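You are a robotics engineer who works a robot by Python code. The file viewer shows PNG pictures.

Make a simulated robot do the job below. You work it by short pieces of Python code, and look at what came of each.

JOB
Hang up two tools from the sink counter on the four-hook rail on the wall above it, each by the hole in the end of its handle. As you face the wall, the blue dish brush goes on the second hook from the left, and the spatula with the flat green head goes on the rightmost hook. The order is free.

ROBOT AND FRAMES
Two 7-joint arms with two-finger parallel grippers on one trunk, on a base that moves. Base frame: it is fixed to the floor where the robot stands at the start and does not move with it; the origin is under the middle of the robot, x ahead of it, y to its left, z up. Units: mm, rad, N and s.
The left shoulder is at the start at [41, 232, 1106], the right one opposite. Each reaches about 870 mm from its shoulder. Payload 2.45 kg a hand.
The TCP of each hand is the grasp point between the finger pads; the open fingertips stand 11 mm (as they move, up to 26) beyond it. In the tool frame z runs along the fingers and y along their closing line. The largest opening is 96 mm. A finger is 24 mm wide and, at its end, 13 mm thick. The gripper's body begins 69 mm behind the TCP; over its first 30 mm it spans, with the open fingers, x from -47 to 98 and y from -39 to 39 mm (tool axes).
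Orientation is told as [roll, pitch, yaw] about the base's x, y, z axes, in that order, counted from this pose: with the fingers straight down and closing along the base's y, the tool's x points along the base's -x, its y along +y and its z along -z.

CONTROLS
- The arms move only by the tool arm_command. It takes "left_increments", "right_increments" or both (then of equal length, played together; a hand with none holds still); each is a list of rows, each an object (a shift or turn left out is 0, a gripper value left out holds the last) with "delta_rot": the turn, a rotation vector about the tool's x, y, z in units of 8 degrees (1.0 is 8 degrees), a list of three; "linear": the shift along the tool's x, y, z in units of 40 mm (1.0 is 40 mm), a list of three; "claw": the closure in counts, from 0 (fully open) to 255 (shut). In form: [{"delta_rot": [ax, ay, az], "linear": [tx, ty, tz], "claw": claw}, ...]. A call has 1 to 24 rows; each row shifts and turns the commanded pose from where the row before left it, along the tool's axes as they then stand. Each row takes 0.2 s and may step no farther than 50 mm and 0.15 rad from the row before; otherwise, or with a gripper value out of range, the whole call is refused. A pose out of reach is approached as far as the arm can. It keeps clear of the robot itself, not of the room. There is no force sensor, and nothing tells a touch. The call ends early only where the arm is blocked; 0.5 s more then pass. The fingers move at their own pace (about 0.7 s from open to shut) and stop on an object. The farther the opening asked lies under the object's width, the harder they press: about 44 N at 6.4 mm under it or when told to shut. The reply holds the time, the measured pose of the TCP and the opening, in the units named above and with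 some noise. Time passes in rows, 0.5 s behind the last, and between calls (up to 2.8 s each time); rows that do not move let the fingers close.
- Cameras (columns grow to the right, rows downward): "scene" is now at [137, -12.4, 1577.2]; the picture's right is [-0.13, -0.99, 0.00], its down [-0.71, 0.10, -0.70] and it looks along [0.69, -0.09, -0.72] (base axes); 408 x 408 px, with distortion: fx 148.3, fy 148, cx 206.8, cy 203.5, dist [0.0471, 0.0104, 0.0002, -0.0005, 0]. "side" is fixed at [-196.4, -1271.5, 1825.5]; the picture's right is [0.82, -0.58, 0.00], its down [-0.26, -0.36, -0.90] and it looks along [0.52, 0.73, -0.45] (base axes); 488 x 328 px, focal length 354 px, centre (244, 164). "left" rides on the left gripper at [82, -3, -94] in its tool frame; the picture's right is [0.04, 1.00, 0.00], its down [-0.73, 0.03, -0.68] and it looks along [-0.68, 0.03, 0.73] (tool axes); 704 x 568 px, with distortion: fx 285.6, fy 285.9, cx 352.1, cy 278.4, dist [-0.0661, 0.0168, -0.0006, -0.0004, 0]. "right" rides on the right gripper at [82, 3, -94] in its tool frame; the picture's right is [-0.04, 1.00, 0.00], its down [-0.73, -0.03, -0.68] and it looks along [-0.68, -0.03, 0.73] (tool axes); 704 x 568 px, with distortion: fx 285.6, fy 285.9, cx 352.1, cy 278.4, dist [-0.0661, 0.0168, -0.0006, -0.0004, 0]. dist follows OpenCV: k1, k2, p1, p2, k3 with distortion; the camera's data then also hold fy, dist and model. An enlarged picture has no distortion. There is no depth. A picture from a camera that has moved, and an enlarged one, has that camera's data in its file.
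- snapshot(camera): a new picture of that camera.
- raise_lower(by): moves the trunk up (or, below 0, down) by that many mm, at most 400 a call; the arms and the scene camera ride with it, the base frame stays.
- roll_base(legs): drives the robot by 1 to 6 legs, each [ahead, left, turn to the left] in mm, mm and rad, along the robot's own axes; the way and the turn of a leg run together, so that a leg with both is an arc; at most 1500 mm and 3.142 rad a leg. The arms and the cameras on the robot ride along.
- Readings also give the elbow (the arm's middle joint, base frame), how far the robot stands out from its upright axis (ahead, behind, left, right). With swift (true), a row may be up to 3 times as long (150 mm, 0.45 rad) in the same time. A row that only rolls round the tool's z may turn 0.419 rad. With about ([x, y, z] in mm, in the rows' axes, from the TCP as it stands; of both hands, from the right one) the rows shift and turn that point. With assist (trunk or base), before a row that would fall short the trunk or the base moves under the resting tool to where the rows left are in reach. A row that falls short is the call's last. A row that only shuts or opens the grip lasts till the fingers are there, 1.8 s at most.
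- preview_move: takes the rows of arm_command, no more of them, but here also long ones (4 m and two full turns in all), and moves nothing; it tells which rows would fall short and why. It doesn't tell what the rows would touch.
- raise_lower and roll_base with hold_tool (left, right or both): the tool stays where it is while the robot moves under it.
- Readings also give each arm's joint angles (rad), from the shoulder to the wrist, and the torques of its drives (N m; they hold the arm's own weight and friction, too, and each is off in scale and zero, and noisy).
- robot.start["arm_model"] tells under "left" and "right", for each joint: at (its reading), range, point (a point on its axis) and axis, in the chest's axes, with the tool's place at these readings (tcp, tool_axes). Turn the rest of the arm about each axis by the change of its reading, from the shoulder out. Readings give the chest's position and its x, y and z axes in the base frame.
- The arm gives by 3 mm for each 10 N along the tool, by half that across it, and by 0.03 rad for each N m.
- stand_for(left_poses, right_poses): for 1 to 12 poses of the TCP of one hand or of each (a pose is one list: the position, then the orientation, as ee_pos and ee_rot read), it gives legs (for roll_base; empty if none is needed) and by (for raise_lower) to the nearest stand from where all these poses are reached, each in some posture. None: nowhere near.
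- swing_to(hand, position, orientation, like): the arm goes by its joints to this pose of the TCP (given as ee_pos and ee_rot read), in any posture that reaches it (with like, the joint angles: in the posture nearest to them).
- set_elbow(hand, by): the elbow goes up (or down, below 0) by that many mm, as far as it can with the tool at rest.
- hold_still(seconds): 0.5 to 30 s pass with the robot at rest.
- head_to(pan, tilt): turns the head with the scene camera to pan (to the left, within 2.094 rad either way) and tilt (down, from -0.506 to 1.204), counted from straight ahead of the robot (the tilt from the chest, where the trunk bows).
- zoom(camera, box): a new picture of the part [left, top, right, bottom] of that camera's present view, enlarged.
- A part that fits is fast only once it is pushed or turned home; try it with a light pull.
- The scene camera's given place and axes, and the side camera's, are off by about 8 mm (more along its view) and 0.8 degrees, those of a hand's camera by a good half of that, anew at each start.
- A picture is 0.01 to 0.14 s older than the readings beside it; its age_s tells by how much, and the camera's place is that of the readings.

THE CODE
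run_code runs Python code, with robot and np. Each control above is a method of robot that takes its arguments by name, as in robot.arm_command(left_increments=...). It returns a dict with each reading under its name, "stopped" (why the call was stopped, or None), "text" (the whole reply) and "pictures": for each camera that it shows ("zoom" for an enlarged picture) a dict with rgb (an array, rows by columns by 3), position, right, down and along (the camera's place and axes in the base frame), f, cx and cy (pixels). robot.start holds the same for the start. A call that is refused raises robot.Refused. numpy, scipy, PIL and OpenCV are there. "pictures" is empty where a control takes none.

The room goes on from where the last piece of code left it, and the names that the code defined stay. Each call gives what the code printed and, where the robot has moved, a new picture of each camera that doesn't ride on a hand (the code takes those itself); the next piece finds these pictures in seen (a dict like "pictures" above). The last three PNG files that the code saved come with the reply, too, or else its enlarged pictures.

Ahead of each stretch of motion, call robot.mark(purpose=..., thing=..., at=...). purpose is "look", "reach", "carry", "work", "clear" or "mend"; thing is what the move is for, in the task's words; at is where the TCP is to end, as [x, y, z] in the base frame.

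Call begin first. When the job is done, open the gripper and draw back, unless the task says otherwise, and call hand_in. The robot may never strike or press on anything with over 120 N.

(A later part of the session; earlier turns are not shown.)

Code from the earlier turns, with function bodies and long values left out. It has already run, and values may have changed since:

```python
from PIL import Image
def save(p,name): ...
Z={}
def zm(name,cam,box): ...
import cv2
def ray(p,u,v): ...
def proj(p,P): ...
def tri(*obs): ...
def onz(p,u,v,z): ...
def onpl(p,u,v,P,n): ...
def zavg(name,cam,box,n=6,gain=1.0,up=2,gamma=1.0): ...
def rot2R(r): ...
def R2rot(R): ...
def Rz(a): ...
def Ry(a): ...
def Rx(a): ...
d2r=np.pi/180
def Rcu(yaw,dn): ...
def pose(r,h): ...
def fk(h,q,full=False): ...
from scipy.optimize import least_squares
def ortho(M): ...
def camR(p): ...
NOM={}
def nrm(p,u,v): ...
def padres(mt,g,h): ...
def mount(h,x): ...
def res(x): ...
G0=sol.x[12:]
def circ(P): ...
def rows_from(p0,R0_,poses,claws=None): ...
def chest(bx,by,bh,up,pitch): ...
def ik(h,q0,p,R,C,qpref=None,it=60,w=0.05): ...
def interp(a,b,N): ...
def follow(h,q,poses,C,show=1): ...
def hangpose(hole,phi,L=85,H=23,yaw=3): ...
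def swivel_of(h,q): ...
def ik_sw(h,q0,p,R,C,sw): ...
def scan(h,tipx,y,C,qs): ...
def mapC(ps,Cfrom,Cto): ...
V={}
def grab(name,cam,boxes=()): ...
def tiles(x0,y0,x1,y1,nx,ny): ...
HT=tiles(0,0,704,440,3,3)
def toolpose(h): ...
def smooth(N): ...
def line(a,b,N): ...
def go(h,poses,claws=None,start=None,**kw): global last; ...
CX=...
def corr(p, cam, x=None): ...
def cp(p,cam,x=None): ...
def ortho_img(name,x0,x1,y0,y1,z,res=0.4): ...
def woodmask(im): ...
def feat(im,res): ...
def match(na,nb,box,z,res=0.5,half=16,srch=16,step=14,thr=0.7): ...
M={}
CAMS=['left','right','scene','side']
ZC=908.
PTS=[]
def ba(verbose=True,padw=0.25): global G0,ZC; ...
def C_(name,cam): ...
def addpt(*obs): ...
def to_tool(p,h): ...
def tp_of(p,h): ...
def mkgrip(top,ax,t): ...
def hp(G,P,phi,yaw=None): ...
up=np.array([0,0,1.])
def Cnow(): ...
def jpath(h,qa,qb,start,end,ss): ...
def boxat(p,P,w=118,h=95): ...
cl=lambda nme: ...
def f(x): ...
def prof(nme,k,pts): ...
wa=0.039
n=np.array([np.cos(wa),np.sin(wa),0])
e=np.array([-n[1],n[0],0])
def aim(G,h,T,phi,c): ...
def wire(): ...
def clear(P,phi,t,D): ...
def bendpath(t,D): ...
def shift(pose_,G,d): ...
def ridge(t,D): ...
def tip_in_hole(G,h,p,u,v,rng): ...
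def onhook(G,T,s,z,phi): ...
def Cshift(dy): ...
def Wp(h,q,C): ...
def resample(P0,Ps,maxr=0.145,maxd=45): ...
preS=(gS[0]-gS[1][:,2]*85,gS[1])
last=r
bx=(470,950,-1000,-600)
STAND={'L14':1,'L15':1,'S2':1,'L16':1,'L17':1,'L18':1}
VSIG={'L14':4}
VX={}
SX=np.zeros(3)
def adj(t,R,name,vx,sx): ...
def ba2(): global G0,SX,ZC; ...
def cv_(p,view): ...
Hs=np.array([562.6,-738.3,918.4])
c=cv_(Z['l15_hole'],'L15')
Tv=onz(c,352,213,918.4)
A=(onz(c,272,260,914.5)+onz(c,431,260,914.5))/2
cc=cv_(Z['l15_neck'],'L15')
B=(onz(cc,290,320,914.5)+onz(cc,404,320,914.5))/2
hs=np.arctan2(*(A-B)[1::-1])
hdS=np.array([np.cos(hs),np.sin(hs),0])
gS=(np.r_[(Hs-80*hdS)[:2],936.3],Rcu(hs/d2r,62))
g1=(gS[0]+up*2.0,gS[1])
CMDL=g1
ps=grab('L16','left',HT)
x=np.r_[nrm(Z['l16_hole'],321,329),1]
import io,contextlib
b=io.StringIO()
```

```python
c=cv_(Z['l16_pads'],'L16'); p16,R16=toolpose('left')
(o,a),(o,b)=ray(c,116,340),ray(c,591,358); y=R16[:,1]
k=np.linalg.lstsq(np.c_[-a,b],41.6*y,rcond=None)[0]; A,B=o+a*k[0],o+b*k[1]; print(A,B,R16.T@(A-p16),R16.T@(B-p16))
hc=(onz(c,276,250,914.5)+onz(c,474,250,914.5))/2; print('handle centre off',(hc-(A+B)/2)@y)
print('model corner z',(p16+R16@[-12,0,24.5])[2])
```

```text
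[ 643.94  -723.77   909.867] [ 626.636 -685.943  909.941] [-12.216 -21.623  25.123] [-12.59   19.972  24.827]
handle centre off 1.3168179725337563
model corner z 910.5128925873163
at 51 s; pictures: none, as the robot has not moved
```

```python
g2=(CMDL[0]+CMDL[1][:,1]*1.2-up*1.0,CMDL[1])
robot.mark(purpose='reach',thing='spatula with the flat green head',at=[float(a) for a in g2[0]])
go('left',[g2,g2],claws=[165,255],start=CMDL); CMDL=g2; print(last['left_joint torques'])
ps=grab('L17','left'); save(ps[0],'L17.png')
zavg('l17_hole','left',[312,25,430,120],n=2,up=1,gain=1.1)
Cc=Cnow(); ql=np.array(last['left_joint angles'])
p17,R17=toolpose('left'); top=R17.T@(np.array([562.5,-738.3,918.5])-p17); print(top)
GS=mkgrip(top,R17.T@[0,0,-1],8.3)
T4=np.array([985.5,-112,1439.5]); DY=315; Chang=Cshift(DY)
tgS=hp(GS,T4-42*n-50*e+32*up,15)
qb,_=ik_sw('left',[1.9,.4,-1.2,1,1.2,-1.4,-2.6],*tgS,Chang,72*d2r); print(qb,tgS[0])
lift=(CMDL[0]+np.array([-8,3,50]),CMDL[1])
qa,_=ik_sw('left',ql,*lift,Cc,swivel_of('left',ql)); print(qa)
for s in np.linspace(0,1,11):
    T,Rt=Wp('left',qa+(qb-qa)*s,Cc); print(round(s,1),T.round(),'z',Rt[:,2].round(2),'hole',(T+Rt@GS['top']).round(),'head',(T+Rt@(GS['top']+GS['F']@[-250,0,0])).round())
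s2=cp(V['S2']['pics'][0],'scene'); print('shelf corner',tri((s2,181,160),(cp(V['D0']['pics'][0],'side'),402,102)))
```

```text
stopped None t 51.7 pos [ 635.877 -702.461  939.085] read [635.9, -703.4, 938.3] err [1.454 0.584 1.785] [0.003 0.    0.003] gap 17.2 q [1.068, 0.122, -1.429, 0.998, 1.576, -1.51, 1.237] chest [186.4, -701.7, 1363.4]
[19.07, -2.31, 4.63, 2.98, 0.42, -0.13, -0.06]
l17_hole (570, 704, 3) 1562.5 242.4 1451.7
[62.482 -0.846 56.459]
[ 1.84   0.424 -1.194  1.076  1.11  -1.504 -2.549] [ 860.3   -167.72  1474.258]
[ 1.116  0.184 -1.404  1.152  1.609 -1.567  1.336]
0.0 [ 626. -700.  987.] z [-0.42 -0.2  -0.88] hole [ 553. -736.  967.] head [ 779. -629.  967.]
0.1 [ 670. -682. 1018.] z [-0.31 -0.19 -0.93] hole [ 594. -697.  986.] head [ 839. -664. 1024.]
0.2 [ 712. -663. 1055.] z [-0.19 -0.18 -0.96] hole [ 641. -656. 1009.] head [ 873. -699. 1092.]
0.3 [ 749. -643. 1096.] z [-0.07 -0.17 -0.98] hole [ 694. -616. 1037.] head [ 880. -728. 1162.]
0.4 [ 783. -622. 1141.] z [ 0.05 -0.15 -0.99] hole [ 751. -579. 1076.] head [ 864. -745. 1225.]
0.5 [ 811. -601. 1190.] z [ 0.17 -0.13 -0.98] hole [ 808. -548. 1125.] head [ 832. -746. 1275.]
0.6 [ 835. -578. 1242.] z [ 0.29 -0.1  -0.95] hole [ 860. -522. 1185.] head [ 794. -728. 1310.]
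0.7 [ 854. -555. 1298.] z [ 0.4  -0.08 -0.91] hole [ 903. -504. 1253.] head [ 758. -691. 1334.]
0.8 [ 866. -532. 1355.] z [ 0.5  -0.04 -0.86] hole [ 935. -491. 1328.] head [ 732. -635. 1353.]
0.9 [ 873. -507. 1414.] z [ 0.6  -0.01 -0.8 ] hole [ 953. -484. 1403.] head [ 718. -566. 1376.]
1.0 [ 873. -482. 1474.] z [ 0.68  0.02 -0.73] hole [ 957. -478. 1476.] head [ 715. -488. 1411.]
shelf corner (array([ 838.1  , -661.308, 1498.707]), [3.8, 3.8])
at 52 s; pictures: scene, side, L17.png, l17_hole.png
```

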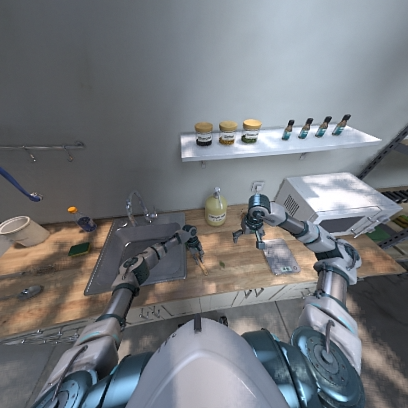

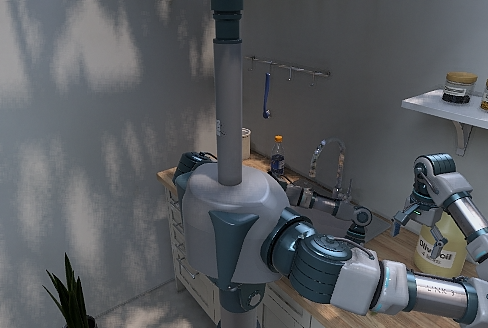

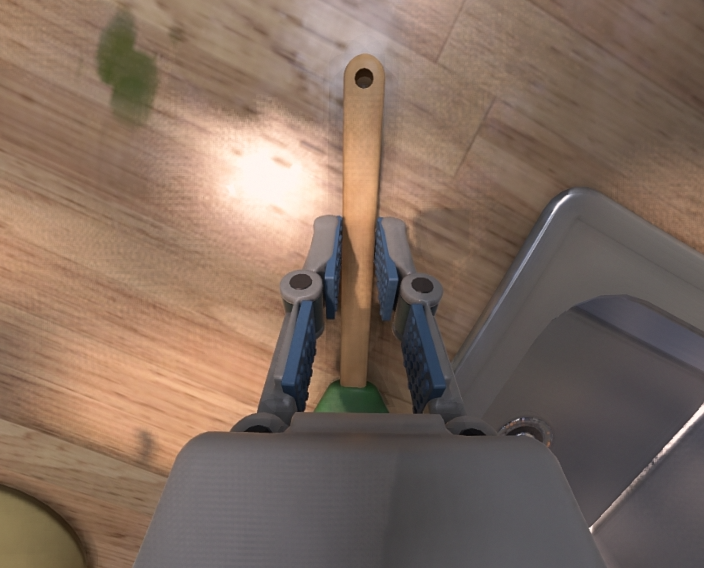

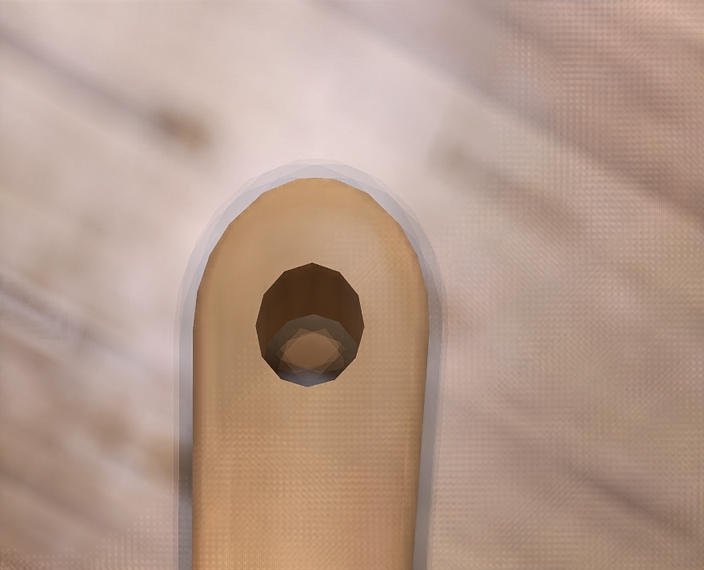

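```python
def holepos(box=(312,25,430,120)):
    p=robot.zoom(camera='left',box=list(box))['pictures']['zoom']; return p
ref=Z['l17_hole']['raw'].mean(2).astype(np.float32)[240:410,230:390]
def slip():
    g=holepos()['rgb'].astype(np.float32).mean(2); c=cv2.matchTemplate(g,ref,cv2.TM_CCOEFF_NORMED); a,b=np.unravel_index(c.argmax(),c.shape); return b-230,a-240,float(c.max())
ss=np.linspace(0,0.7,57)[1:]
Pj=jpath('left',qa,qb,lift,mapC([tgS],Chang,Cc)[0],ss)
pe=np.array([770.,-540,1345])
Pj=[(lift[0]+(pe-lift[0])*np.array([u**1.2,u,1-(1-u)**1.2]),R) for (p,R),u in zip(Pj,ss/0.7)]
P1=resample(lift,Pj,0.135); print(len(P1))
q=follow('left',qa,P1,Cc,3)
print([ (p+R@(GS['top']+GS['F']@[-250,0,0])).round() for p,R in P1[::3]])
pv=robot.preview_move(left_increments=rows_from(*CMDL,[lift]+P1))['text']; print(pv)
if pv.startswith('every'):
    robot.mark(purpose='carry',thing='spatula with the flat green head',at=[float(a) for a in pe])
    go('left',[(CMDL[0]+d,CMDL[1]) for d in np.array([[0,0,6],[-3,1,24],[-8,3,50]])],start=CMDL); CMDL=lift
    sl=slip(); print('slip',sl)
    if max(abs(sl[0]),abs(sl[1]))<25 and last['left_finger_gap']>14:
        r=go('left',P1,start=CMDL); CMDL=P1[-1]; print(last['text']); print('slip',slip())
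ps=grab('L18','left'); save(ps[0],'L18.png')
```

```text
21
[ 640. -677. 1047.] [ 1.25  0.3  -1.45  1.36  1.64 -1.53  1.08] 0.0 0.0 [ 512. -385. 1261.]
[ 658. -655. 1105.] [ 1.38  0.39 -1.47  1.48  1.66 -1.52  0.77] 0.0 0.0 [ 515. -357. 1306.]
[ 678. -632. 1161.] [ 1.51  0.45 -1.49  1.55  1.67 -1.51  0.43] 0.0 0.0 [ 512. -336. 1349.]
[ 699. -609. 1214.] [ 1.63  0.5  -1.51  1.57  1.66 -1.51  0.06] 0.0 0.0 [ 505. -321. 1387.]
[ 722. -586. 1264.] [ 1.74  0.53 -1.52  1.56  1.64 -1.51 -0.34] 0.0 0.0 [ 496. -310. 1419.]
[ 745. -563. 1310.] [ 1.83  0.56 -1.53  1.53  1.61 -1.5  -0.75] 0.0 0.0 [ 486. -303. 1443.]
[ 770. -540. 1345.] [ 1.88  0.58 -1.54  1.5   1.55 -1.47 -1.16] 0.0 0.0 [ 478. -298. 1459.]
[array([ 790., -638.,  994.]), array([ 815., -669., 1082.]), array([ 819., -699., 1171.]), array([ 802., -722., 1253.]), array([ 770., -733., 1318.]), array([ 730., -727., 1361.]), array([ 693., -703., 1382.])]
every row is in reach
stopped None t 52.8 pos [ 624.995 -699.646  987.354] read [626.4, -699.9, 987.8] err [-1.429  0.399  0.054] [0.    0.004 0.004] gap 17.2 q [1.124, 0.195, -1.421, 1.18, 1.621, -1.555, 1.354] chest [186.8, -701.8, 1363.8]
slip (np.int64(0), np.int64(-1), 0.6316291689872742)
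stopped None t 57.6 pos [ 769.875 -540.539 1344.797] read [770.4, -540.6, 1344.9] err [-0.125 -0.539 -0.203] [0.    0.001 0.001] gap 17.2 q [1.724, 0.56, -1.276, 1.518, 1.398, -1.641, -1.161] chest [186.8, -699.2, 1360.2]
t: 57.6
left_ee_pos: [770.4, -540.6, 1344.9]
left_ee_rot: [0.398, 0.121, -2.042]
left_finger_gap: 17.2
left_joint angles: [1.724, 0.56, -1.276, 1.518, 1.398, -1.641, -1.161]
left_joint torques: [21.76, 0.43, 7.96, -0.88, -0.22, 0.38, 0.12]
left_elbow: [490.6, -299.4, 1417.7]
right_ee_pos: [575.5, -923.4, 1248.2]
right_ee_rot: [0.001, 0.005, 0.032]
right_finger_gap: 96.1
right_joint angles: [1.312, 0.911, -0.942, 2.129, -1.482, 2.011, -1.955]
right_joint torques: [14.16, 2.62, 7.76, -1.55, 0.16, 0.14, 0.07]
right_elbow: [442.7, -1180.1, 1320.2]
left joints allow a turn about the tool's z of: [1.745, -4.189]
trunk travel left (down, up): [-531.0, 35.0]
robot x, y, heading: [181.9, -701.5, 0.028]
stands out: [625.0, 310.0, 466.0, 566.0]
chest position: [186.8, -699.2, 1360.2]
chest axes: [[0.9995, 0.0313, -0.0049], [-0.0313, 0.9995, 0.0005], [0.005, -0.0004, 1.0]]
head pan, tilt: [-0.133, 0.796]
slip (np.int64(1), np.int64(1), 0.8533278107643127)
at 58 s; pictures: scene, side, L18.png
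```

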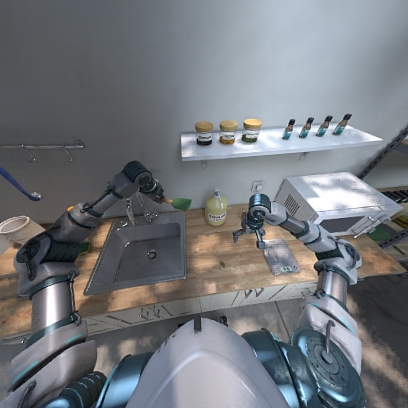

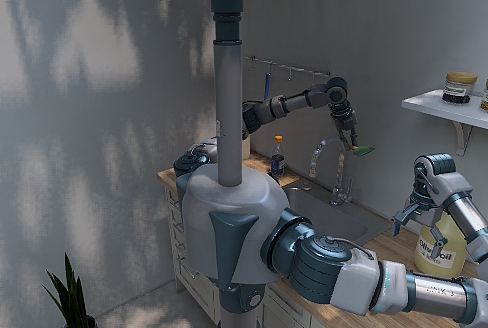

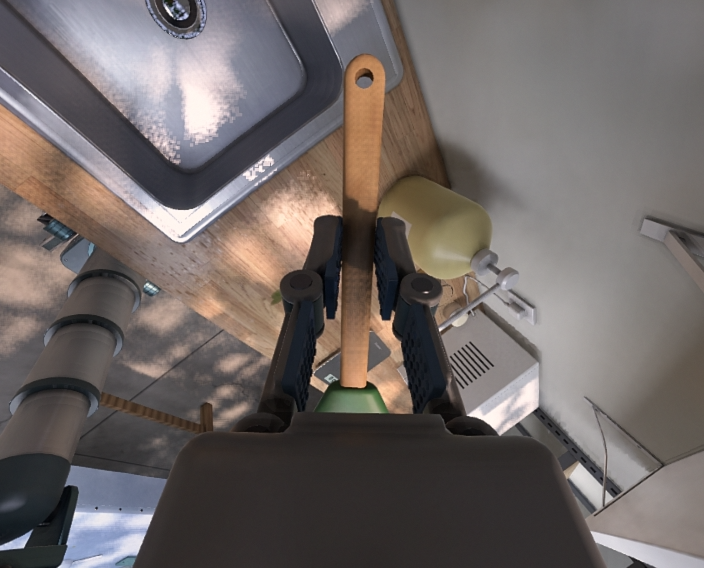

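```python
pn,Rn=toolpose('left')
robot.mark(purpose='carry',thing='spatula with the flat green head',at=[float(a) for a in pn+320*e])
r=robot.roll_base(legs=[[0,320,0.006]]); last=r; print(r['text'])
h17=to_tool(Z['l17_hole'],'left'); o,d=ray(h17,310,325); ang=np.arccos(ray(h17,256,324)[1]@ray(h17,364,326)[1])
c=cv_(Z['l16_hole'],'L16'); D=np.arccos(ray(c,266.5,329)[1]@ray(c,375.5,330)[1])*np.linalg.norm(np.array([562.42,-738.26,918.6])-c['position'])
top=o+d*D/ang; print('D',D,'top',top,D/ang)
Tv=onz(c,323,267,918.6)
for t in (7,8,9,10): print(t,proj(c,Tv-[0,0,t]))
print('slip',slip())
```

```text
t: 60.3
left_ee_pos: [758.0, -218.4, 1345.4]
left_ee_rot: [0.398, 0.119, -2.033]
left_finger_gap: 17.2
left_joint angles: [1.723, 0.562, -1.276, 1.518, 1.398, -1.641, -1.161]
left_joint torques: [20.88, 0.29, 8.28, 0.25, -0.28, 0.61, -0.07]
left_elbow: [477.4, 21.1, 1417.1]
right_ee_pos: [566.4, -601.9, 1248.6]
right_ee_rot: [-0.001, 0.002, 0.039]
right_finger_gap: 96.1
right_joint angles: [1.314, 0.909, -0.944, 2.129, -1.482, 2.012, -1.951]
right_joint torques: [14.44, 2.97, 8.01, -1.85, 0.11, 0.24, 0.05]
right_elbow: [437.2, -864.7, 1318.1]
trunk travel left (down, up): [-529.0, 38.0]
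robot x, y, heading: [165.9, -379.8, 0.033]
stands out: [625.0, 306.0, 467.0, 565.0]
chest position: [176.1, -382.7, 1359.5]
chest axes: [[0.9993, 0.0382, -0.005], [-0.0382, 0.9993, 0.0002], [0.005, 0.0, 1.0]]
head pan, tilt: [-0.133, 0.796]
D 8.343848780449513 top [62.57   0.023 56.749] 148.9751012312393
7 [317.814 309.389]
8 [317.118 315.074]
9 [316.433 320.672]
10 [315.759 326.185]
slip (np.int64(36), np.int64(114), 0.5091524124145508)
at 60 s; pictures: scene, side, 480_zoom.png
```

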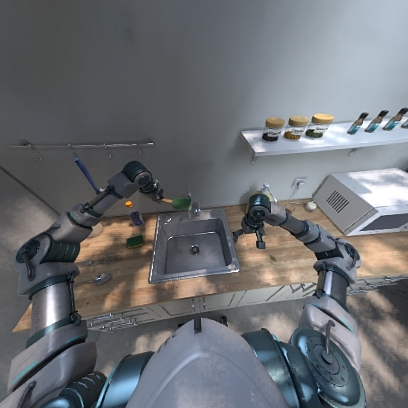

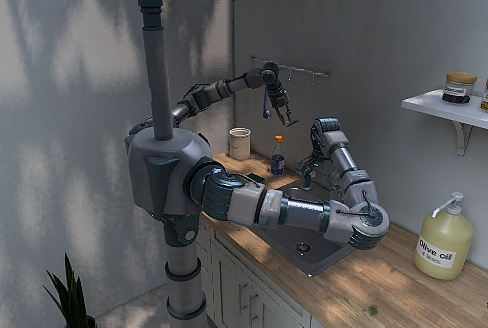

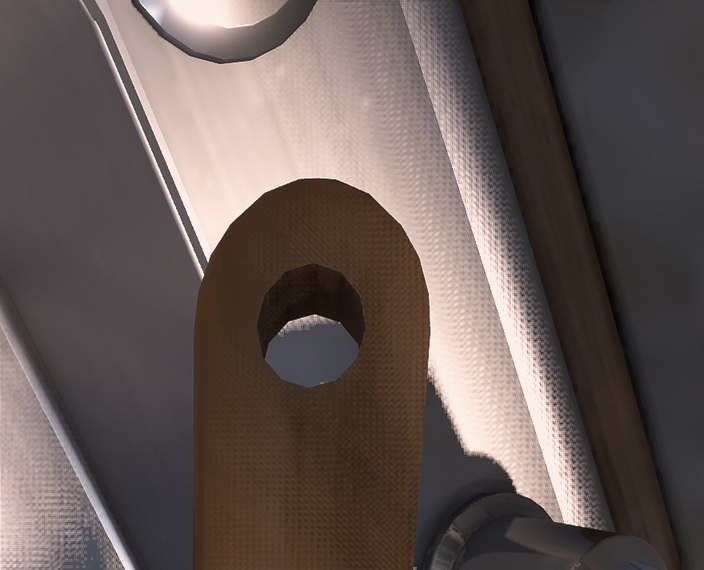

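```python
o,d=ray(h17,313,264); a0=R17.T@[0,0,-1]
Tv=o+d*(((top-o)@a0)/(d@a0))
s=least_squares(lambda x: proj(h17,Tv+x[1]*(a0+[0,x[0],0]))-(315,314),[0,8]); print(s.x)
GS=mkgrip(top,a0+[0,s.x[0],0],s.x[1]); print(GS)
Cc=Cnow(); ql=np.array(last['left_joint angles']); st=toolpose('left')
T4=np.array([985,-112,1439.5])
mid=hp(GS,T4-40*n-15*e+30*up,14); tg=aim(GS,'left',T4,12,12)
qm,_=ik_sw('left',qb,*mid,Cc,70*d2r); print(qm, ik_sw('left',qm,*tg,Cc,70*d2r))
Pj=jpath('left',ql,qm,st,mid,np.linspace(0,1,41)[1:])
P=resample(st,Pj,0.135)
end=[(mid[0]+(tg[0]-mid[0])*np.array([a,a,b]),R) for (p,R),a,b in zip(line(mid,tg,4),(0.42,0.75,0.93,1),(0.0,0.35,0.75,1))]
P=P+end; print(len(P))
for p,R in P: print((p+R@GS['mid']-T4).round(),(p+R@(GS['top']+GS['F']@[-250,0,0])).round())
hang=[onhook(GS,T4,*a) for a in [(0,-3,12),(2,-12,22),(4,-16,45),(8,-18.5,70),(14,-20.5,88)]]
print(robot.preview_move(left_increments=rows_from(*st,P+hang))['text'])
```

```text
[0.076 8.394]
{'top': array([62.57 ,  0.023, 56.749]), 'mid': array([60.608,  0.331, 60.446]), 'F': array([[ 0.883, -0.034,  0.467],
       [-0.   , -0.997, -0.073],
       [ 0.469,  0.065, -0.881]]), 't': np.float64(8.39371240368951)}
[ 1.84   0.424 -1.165  1.042  1.053 -1.557 -2.632] (array([ 1.856,  0.343, -1.193,  0.797,  1.074, -1.483, -2.765]), np.float64(7.579122514774402e-16))
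13
[-154.  -52. -122.] [ 664. -339. 1384.]
[-133.  -49. -100.] [ 666. -321. 1385.]
[-114.  -45.  -79.] [ 668. -300. 1386.]
[-97. -40. -58.] [ 672. -277. 1388.]
[-82. -36. -38.] [ 677. -252. 1390.]
[-68. -32. -19.] [ 682. -226. 1393.]
[-57. -27.  -1.] [ 688. -197. 1398.]
[-47. -22.  15.] [ 695. -168. 1404.]
[-39. -17.  30.] [ 702. -138. 1413.]
[-27. -10.  29.] [ 714. -132. 1414.]
[-17.  -5.  24.] [ 724. -126. 1412.]
[-11.  -2.  18.] [ 729. -124. 1408.]
[-9. -1. 15.] [ 730. -123. 1406.]
every row is in reach
at 60 s; pictures: scene, side
```

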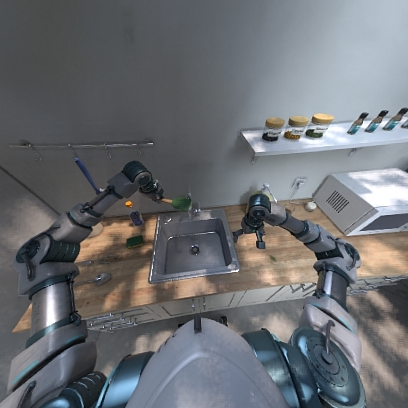

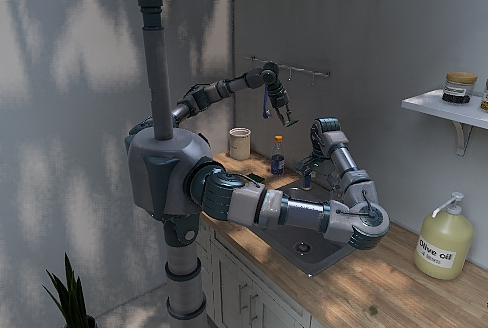

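```python
robot.mark(purpose='carry',thing='spatula with the flat green head',at=[float(a) for a in tg[0]])
go('left',P,start=st); CMD=P[-1]
ps=grab('L19','left'); save(ps[0],'L19.png')
zavg('l19','left',[308,15,426,110],n=3,up=1,gain=1.6)
zavg('d19','side',[265,48,346,102],n=6,gain=2.2)
```

```text
stopped None t 63.9 pos [ 891.398 -120.092 1461.181] read [890.7, -119.4, 1462.4] err [ 0.881 -2.313 -0.259] [ 0.003  0.001 -0.002] gap 17.2 q [1.92, 0.38, -1.36, 0.843, 1.216, -1.44, -2.723] chest [176.5, -383.2, 1359.5]
l19 (570, 704, 3) 1554.6 265.8 1504.5
d19 (656, 976, 3) 4267.0 -252.5 1400.9
at 64 s; pictures: scene, side, L19.png, l19.png, d19.png
```

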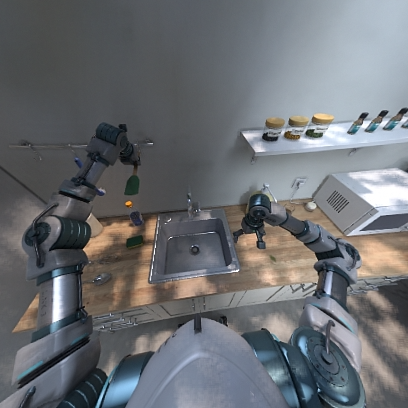

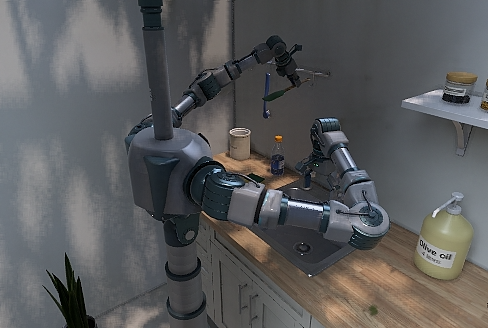

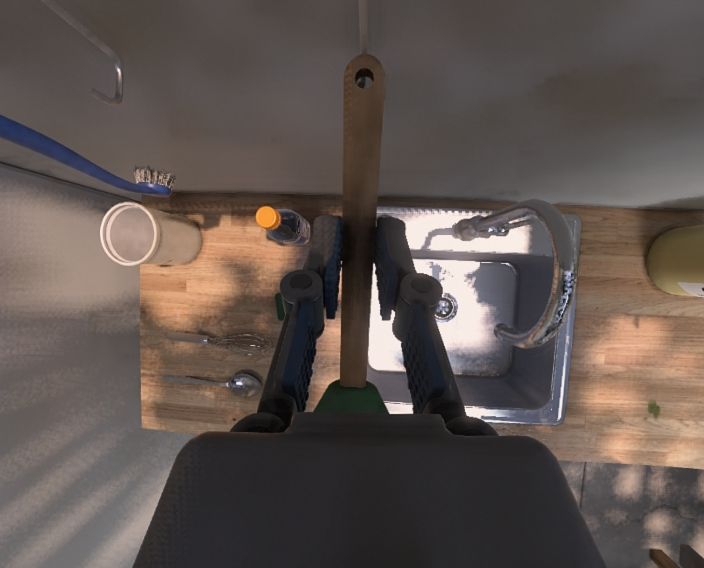

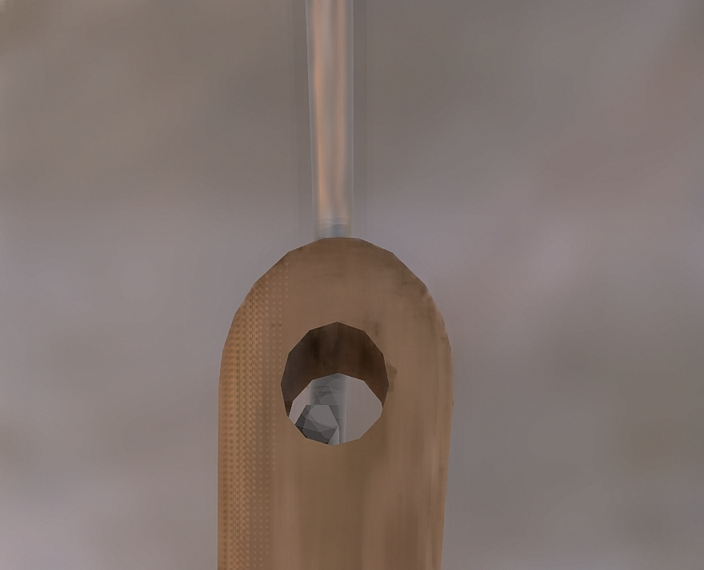

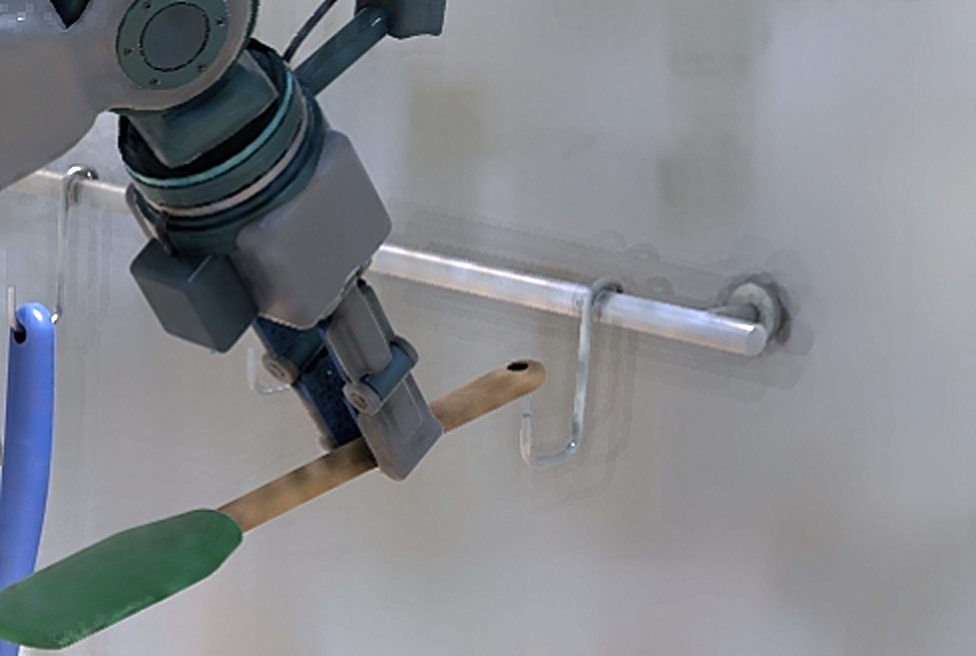

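```python
p9,R9=toolpose('left'); hole=p9+R9@GS['top']
o,d=ray(cl('l19'),317,424); sd=C_('d19','side'); h0=proj(sd,hole); print('seen rel',526.2-517,413.4-366.5,'abs',h0)
for k in range(164,176,2):
    Q=o+d*k; print(k,Q,proj(sd,Q)-h0,'in hole frame',GS['F'].T@(R9.T@(Q-p9)-GS['mid']),4/((Q-o)@cl('l19')['along'])*1554.6)
RS=ridge(8.4,8.15)
```

```text
seen rel 9.200000000000045 46.89999999999998 abs [520.002 371.307]
164 [ 981.419 -113.418 1443.797] [ 4.134 34.311] in hole frame [  2.776   1.823 -10.758] 46.19284802655371
166 [ 982.482 -113.289 1442.108] [ 5.563 38.332] in hole frame [  3.47    1.908 -12.632] 45.63630768888439
168 [ 983.545 -113.16  1440.419] [ 6.991 42.346] in hole frame [  4.164   1.993 -14.506] 45.09301831163577
170 [ 984.608 -113.031 1438.73 ] [ 8.416 46.353] in hole frame [  4.858   2.079 -16.379] 44.56251221385182
172 [ 985.671 -112.902 1437.041] [ 9.838 50.353] in hole frame [  5.552   2.164 -18.253] 44.04434346717912
174 [ 986.734 -112.772 1435.352] [11.259 54.346] in hole frame [  6.246   2.249 -20.127] 43.53808664571722
[ 0.2 -3. ] 4 2.03
[ 0.4 -6. ] 4 2.01
[ 0.6 -9. ] 6 1.91
[  0.9 -11.1] 12 1.61
[  1.6 -13. ] 22 1.32
[  2.6 -14.6] 32 1.07
[  3.8 -16. ] 46 0.97
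[  5.2 -17.2] 58 1.07
[  6.8 -18.1] 70 1.25
[  8.7 -18.7] 80 1.54
[ 11. -19.] 88 1.89
[ 13.  -19.1] 90 2.08
[ 15.  -19.1] 90 2.08
at 64 s; pictures: none, as the robot has not moved
```

```python
Tc=CMD[0]+CMD[1]@(GS['mid']+GS['F']@np.array([4.9,2.1,-16.4])); print(Tc)
P=[onhook(GS,Tc,*a) for a in [(-4,12,12),(-1.3,8.5,12),(-0.9,4.5,12),(-0.4,0,12),(0.1,-4.5,12)]]
robot.mark(purpose='carry',thing='spatula with the flat green head',at=[float(a) for a in P[-1][0]])
go('left',P,start=CMD); CMD=P[-1]; print(last['left_joint torques'])
zavg('l20','left',[308,25,426,120],n=3,up=1,gain=1.6)
zavg('d20','side',[265,48,346,102],n=6,gain=2.2)
```

```text
[ 983.775 -110.533 1439.044]
stopped None t 65.3 pos [ 898.893 -117.215 1442.692] read [898.6, -117.7, 1442.2] err [ 0.162 -1.858  0.774] [ 0.004  0.002 -0.001] gap 17.2 q [1.887, 0.387, -1.36, 0.848, 1.203, -1.408, -2.719] chest [176.6, -383.2, 1359.5]
[24.25, 0.32, 5.47, -0.11, -0.39, 0.84, -0.19]
l20 (570, 704, 3) 1563.8 265.5 1452.5
d20 (656, 976, 3) 4267.0 -252.5 1400.9
at 65 s; pictures: scene, side, l20.png, d20.png
```

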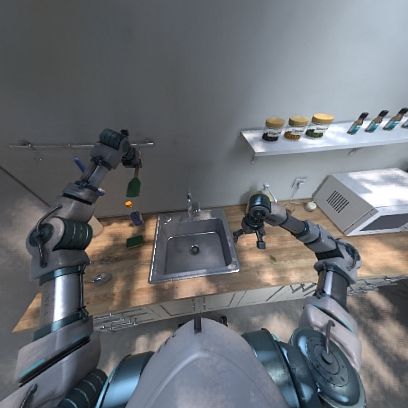

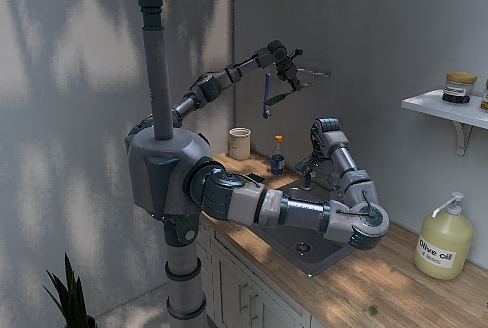

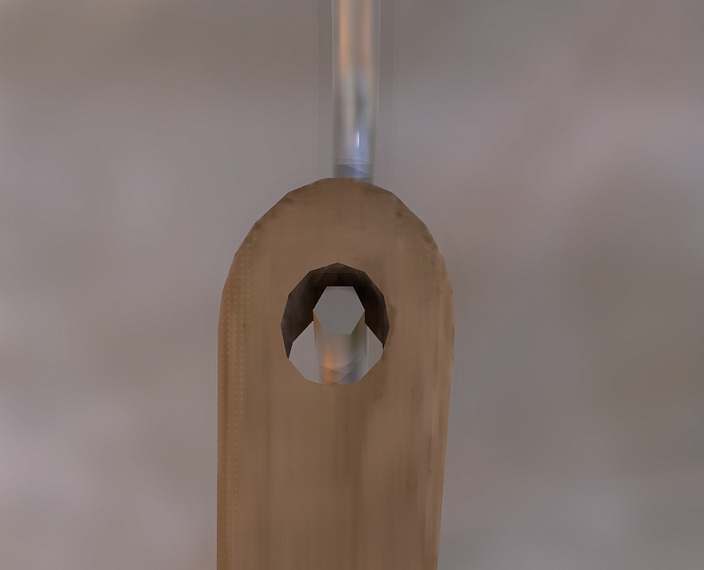

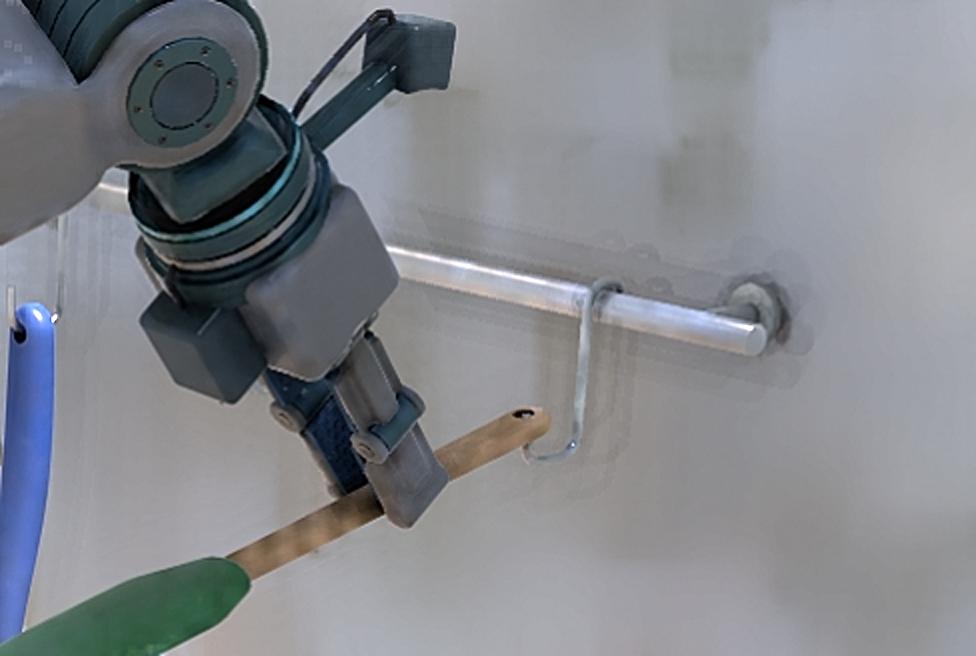

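```python
q=tip_in_hole(GS,'left',Z['l20'],339,310,149); print(q)
Tc=CMD[0]+CMD[1]@(GS['mid']+GS['F']@q); print(Tc)
seg=[(0.5,-7.5,12),(0.9,-10.5,15),(1.4,-12.4,21),(2.1,-13.8,27.5),(2.7,-14.7,34),(3.3,-15.4,40),(3.8,-16,46)]
P=[onhook(GS,Tc,*a) for a in seg]
robot.mark(purpose='carry',thing='spatula with the flat green head',at=[float(a) for a in P[-1][0]])
go('left',P,start=CMD); CMD=P[-1]; print(last['left_joint torques'])
zavg('l21','left',[308,20,426,115],n=3,up=1,gain=1.6)
zavg('d21','side',[265,48,346,102],n=6,gain=2.2)
```

```text
[ 0.878 -0.42   4.501]
[ 983.815 -110.951 1439.13 ]
stopped None t 67.2 pos [ 913.461 -116.967 1380.557] read [912.2, -115.4, 1382.5] err [ 0.547 -1.744 -1.004] [-0.002 -0.001 -0.001] gap 17.2 q [1.649, 0.679, -1.457, 1.456, 0.52, -0.949, -2.053] chest [176.9, -381.9, 1361.9]
[21.93, 0.01, 8.11, 1.03, -0.93, 0.33, -0.02]
l21 (570, 704, 3) 1559.8 265.5 1478.9
d21 (656, 976, 3) 4267.0 -252.5 1400.9
at 67 s; pictures: scene, side, l21.png, d21.png
```

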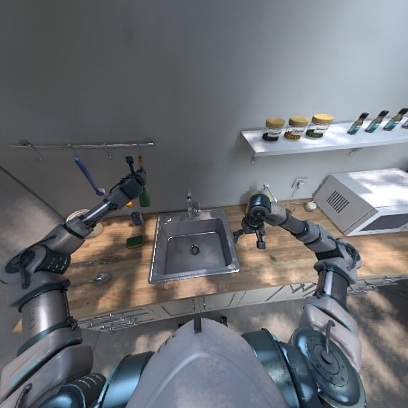

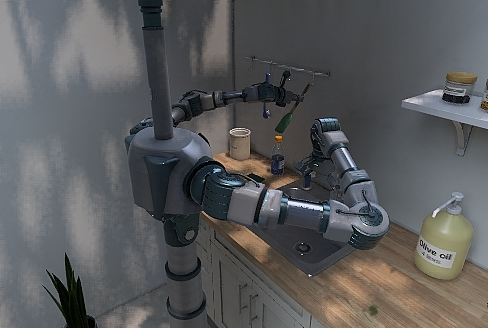

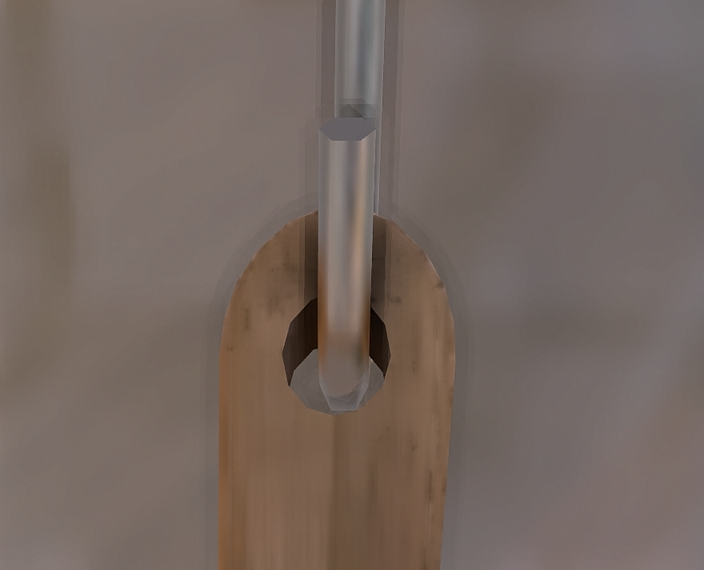

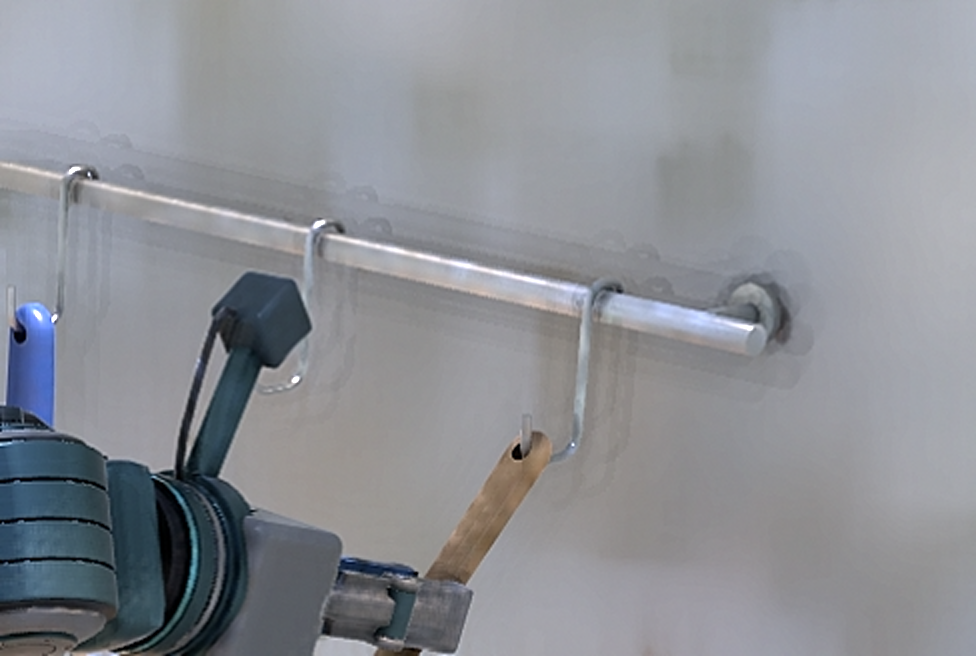

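```python
W=Rz(wa)@Ry(-46*d2r); T4a=np.array([984.6,-113,1438.7])
for rng in (142,144,146,148,150):
    q=tip_in_hole(GS,'left',Z['l21'],347,129,rng); rel=-(W@q)
    print(rng,'hole rel tip s,y,z',round(rel@n,1),round(rel@e,1),round(rel[2],1),4*1559.8/(rng*(ray(Z['l21'],347,129)[1]@Z['l21']['along'])),'side',proj(sd,T4a+rel+W@[0,0,4.2])-proj(sd,T4a))
print('side seen',519-526.5,452-414)
print(tip_in_hole(GS,'left',Z['l21'],336.5,353,149))
```

```text
142 hole rel tip s,y,z 5.1 0.8 -17.4 58.15587762413649 side [-0.875 36.789]
144 hole rel tip s,y,z 3.2 0.8 -16.8 57.348157101579034 side [-4.096 35.984]
146 hole rel tip s,y,z 1.3 0.7 -16.2 56.56256590840672 side [-7.321 35.178]
148 hole rel tip s,y,z -0.6 0.7 -15.6 55.79820690964446 side [-10.553  34.37 ]
150 hole rel tip s,y,z -2.5 0.6 -15.0 55.05423081751587 side [-13.789  33.561]
side seen -7.5 38
[ 0.081 -0.269  4.192]
at 67 s; pictures: none, as the robot has not moved
```

```python
dT=1.2*n-0.6*e+1.0*up
seg=[(4.4,-16.6,52),(5.2,-17.2,58),(6,-17.7,64),(7,-18.2,70),(8.3,-18.6,76),(10,-18.9,82),(12.3,-19.1,86.5),(14.5,-19.4,89)]
P=[onhook(GS,Tc+dT*min(1,(i+1)/2),*a) for i,a in enumerate(seg)]
pv=robot.preview_move(left_increments=rows_from(*CMD,P))['text']; print(pv)
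if pv.startswith('every'):
    robot.mark(purpose='carry',thing='spatula with the flat green head',at=[float(a) for a in P[-1][0]])
    go('left',P,start=CMD); CMD=P[-1]; print(last['left_joint torques'])
ps=grab('L22','left'); save(ps[0],'L22.png')
zavg('l22','left',[308,20,426,115],n=3,up=1,gain=1.6)
zavg('d22','side',[250,55,346,135],n=6,gain=2.2)
```

```text
every row is in reach
stopped None t 69.3 pos [ 970.656 -114.614 1340.32 ] read [971.6, -114.6, 1340.2] err [-2.583 -1.145  1.013] [-0.001 -0.006 -0.003] gap 17.2 q [1.271, 0.435, -1.316, 0.96, -1.105, -0.764, -0.888] chest [175.4, -383.7, 1361.6]
[24.0, 1.28, 5.13, 1.87, -0.29, -0.35, -0.06]
l22 (570, 704, 3) 1559.8 265.5 1478.9
d22 (656, 976, 3) 2903.8 45.7 894.3
at 69 s; pictures: scene, side, L22.png, l22.png, d22.png
```

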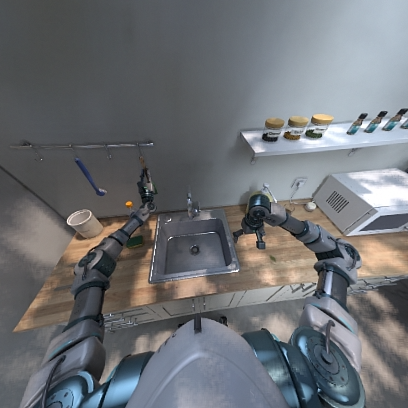

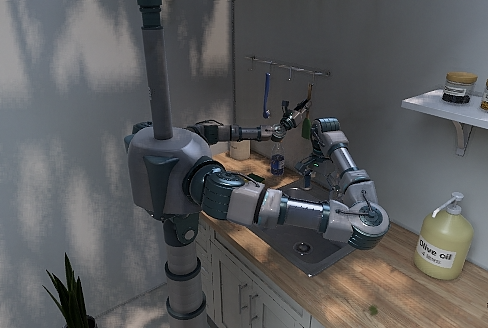

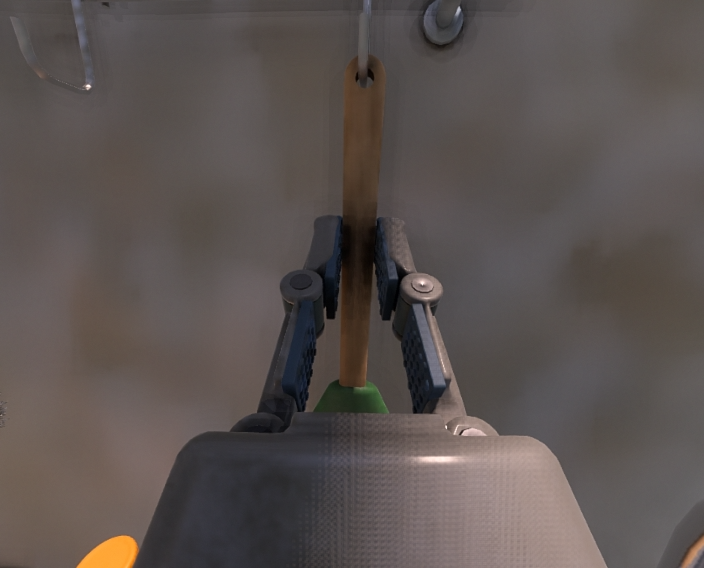

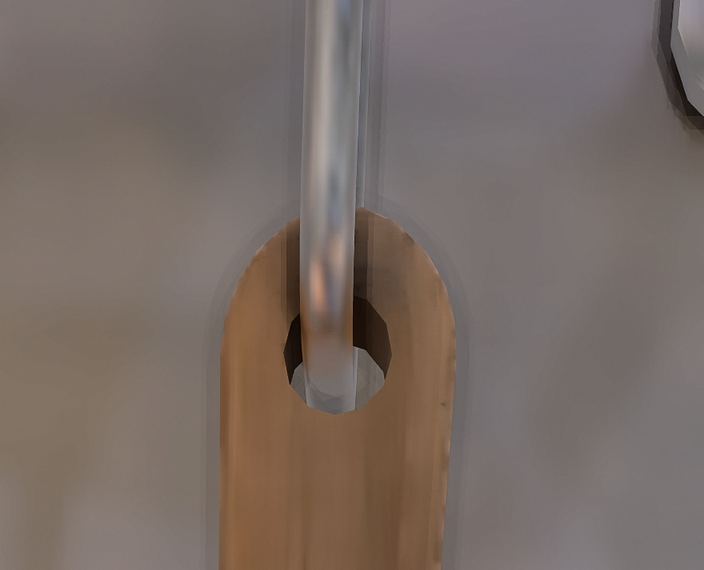

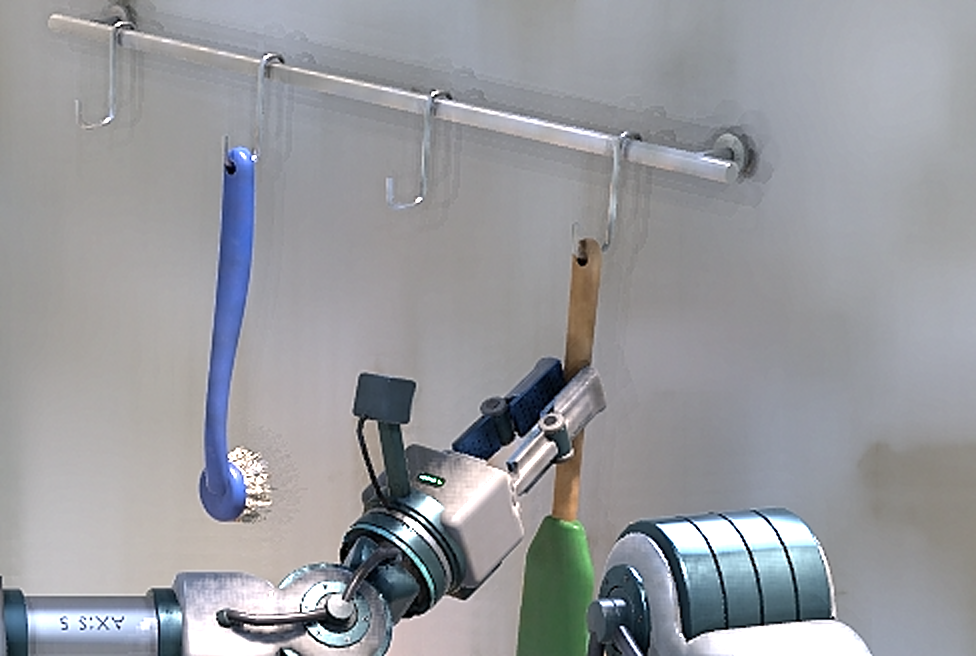

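```python
pe=CMD[0]-CMD[1][:,2]*135+up*20
robot.mark(purpose='clear',thing='spatula with the flat green head',at=[float(a) for a in pe])
P=[CMD,CMD]+line(CMD,(pe,CMD[1]),6)
go('left',P,claws=[195,130,90,50,20,0,0,0],start=CMD); print(last['text'])
ps=grab('L23','left'); save(ps[0],'L23.png')
zavg('d23','side',[240,52,350,140],n=4,gain=2.0)
c=cp(ps[0],'left'); zavg('l23','left',boxat(c,T4a+10*n-15*up),n=2,up=1,gain=1.8)
```

```text
stopped None t 72.5 pos [ 852.812 -126.679 1296.958] read [853.3, -128.4, 1295.5] err [-0.847  0.219 -1.15 ] [ 0.001  0.001 -0.   ] gap 95.7 q [1.077, 0.7, -1.306, 1.58, -0.981, -1.03, -1.173] chest [176.1, -382.8, 1361.0]
t: 72.5
left_ee_pos: [853.3, -128.4, 1295.5]
left_ee_rot: [-3.135, 1.101, 0.118]
left_finger_gap: 95.7
left_joint angles: [1.077, 0.7, -1.306, 1.58, -0.981, -1.03, -1.173]
left_joint torques: [20.12, 2.81, 8.44, 3.73, -0.83, -0.51, 0.0]
left_elbow: [426.2, 57.8, 1236.3]
right_ee_pos: [566.3, -601.7, 1247.7]
right_ee_rot: [0.001, 0.002, 0.039]
right_finger_gap: 96.1
right_joint angles: [1.311, 0.913, -0.944, 2.131, -1.485, 2.009, -1.955]
right_joint torques: [14.38, 3.22, 8.09, -1.23, 0.16, 0.12, -0.01]
right_elbow: [438.4, -859.9, 1320.0]
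left joints allow a turn about the tool's z of: [2.443, -6.283]
trunk travel left (down, up): [-529.0, 38.0]
robot x, y, heading: [165.8, -379.8, 0.033]
stands out: [711.0, 306.0, 507.0, 566.0]
chest position: [176.1, -382.8, 1361.0]
chest axes: [[0.9993, 0.0382, -0.0048], [-0.0382, 0.9993, 0.0003], [0.0048, -0.0001, 1.0]]
head pan, tilt: [-0.133, 0.796]
d23 (656, 976, 3) 2639.8 108.3 835.5
l23 (570, 704, 3) 1569.1 305.7 1431.8
at 73 s; pictures: scene, side, L23.png, d23.png, l23.png
```

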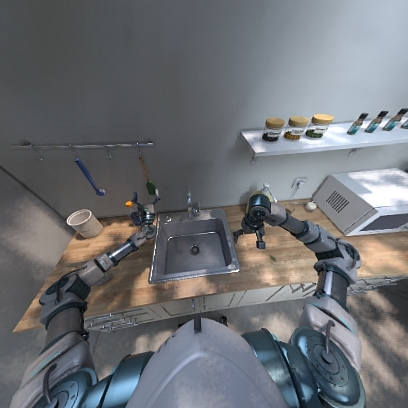

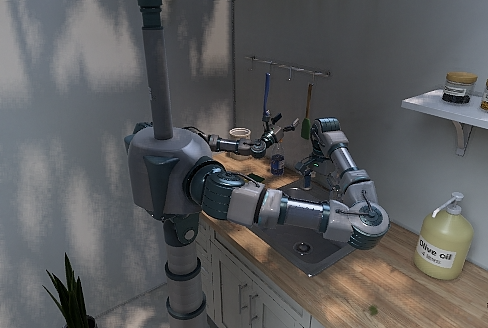

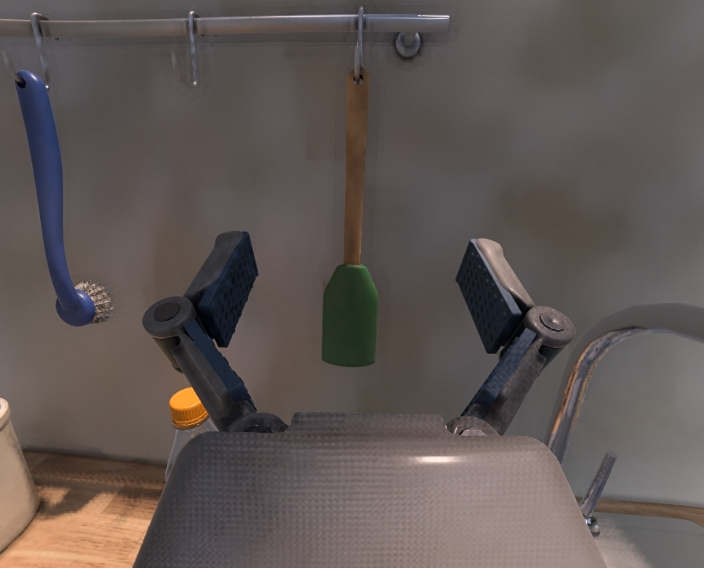

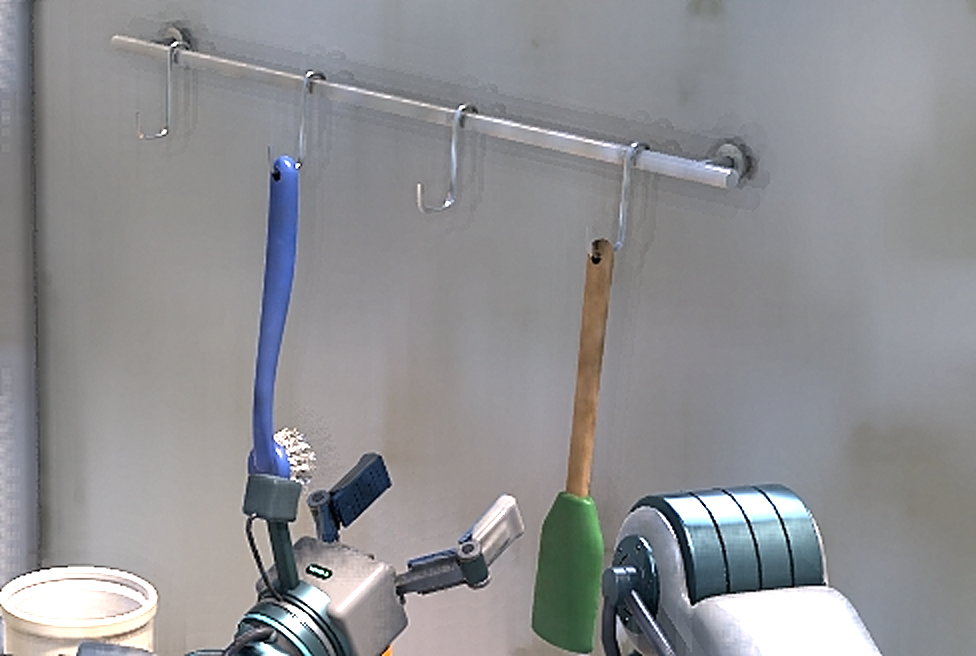

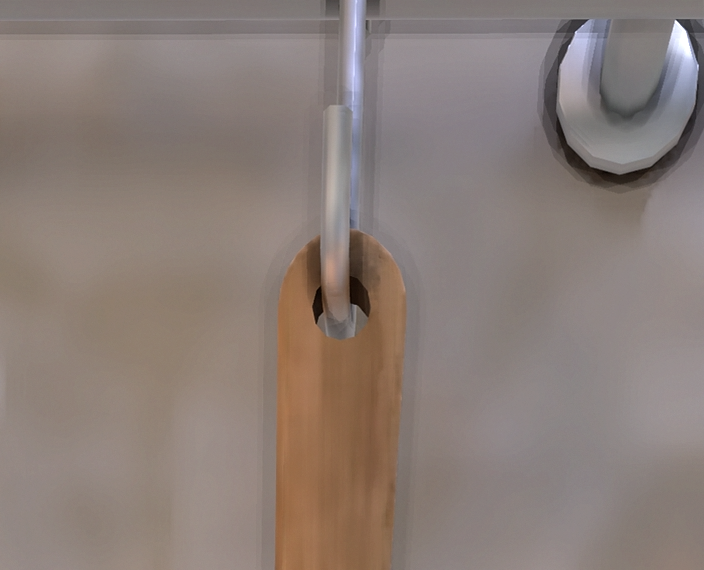

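```python
grab('S9','scene',tiles(20,170,340,330,5,3))
A=ortho_img('S1',400,1080,-1150,480,ZC,1.5);B=ortho_img('S9',400,1080,-1150,480,ZC,1.5)
Image.fromarray(np.vstack([A,B])).save('cmp.png')
zavg('dfin','side',[240,52,350,140],n=2,gain=2.0)
print(np.abs(Z['dfin']['raw']-Z['d23']['raw']).mean())
```

```text
dfin (656, 976, 3) 2639.8 108.3 835.5
0.4717548668928723
at 73 s; pictures: cmp.png, dfin.png
```

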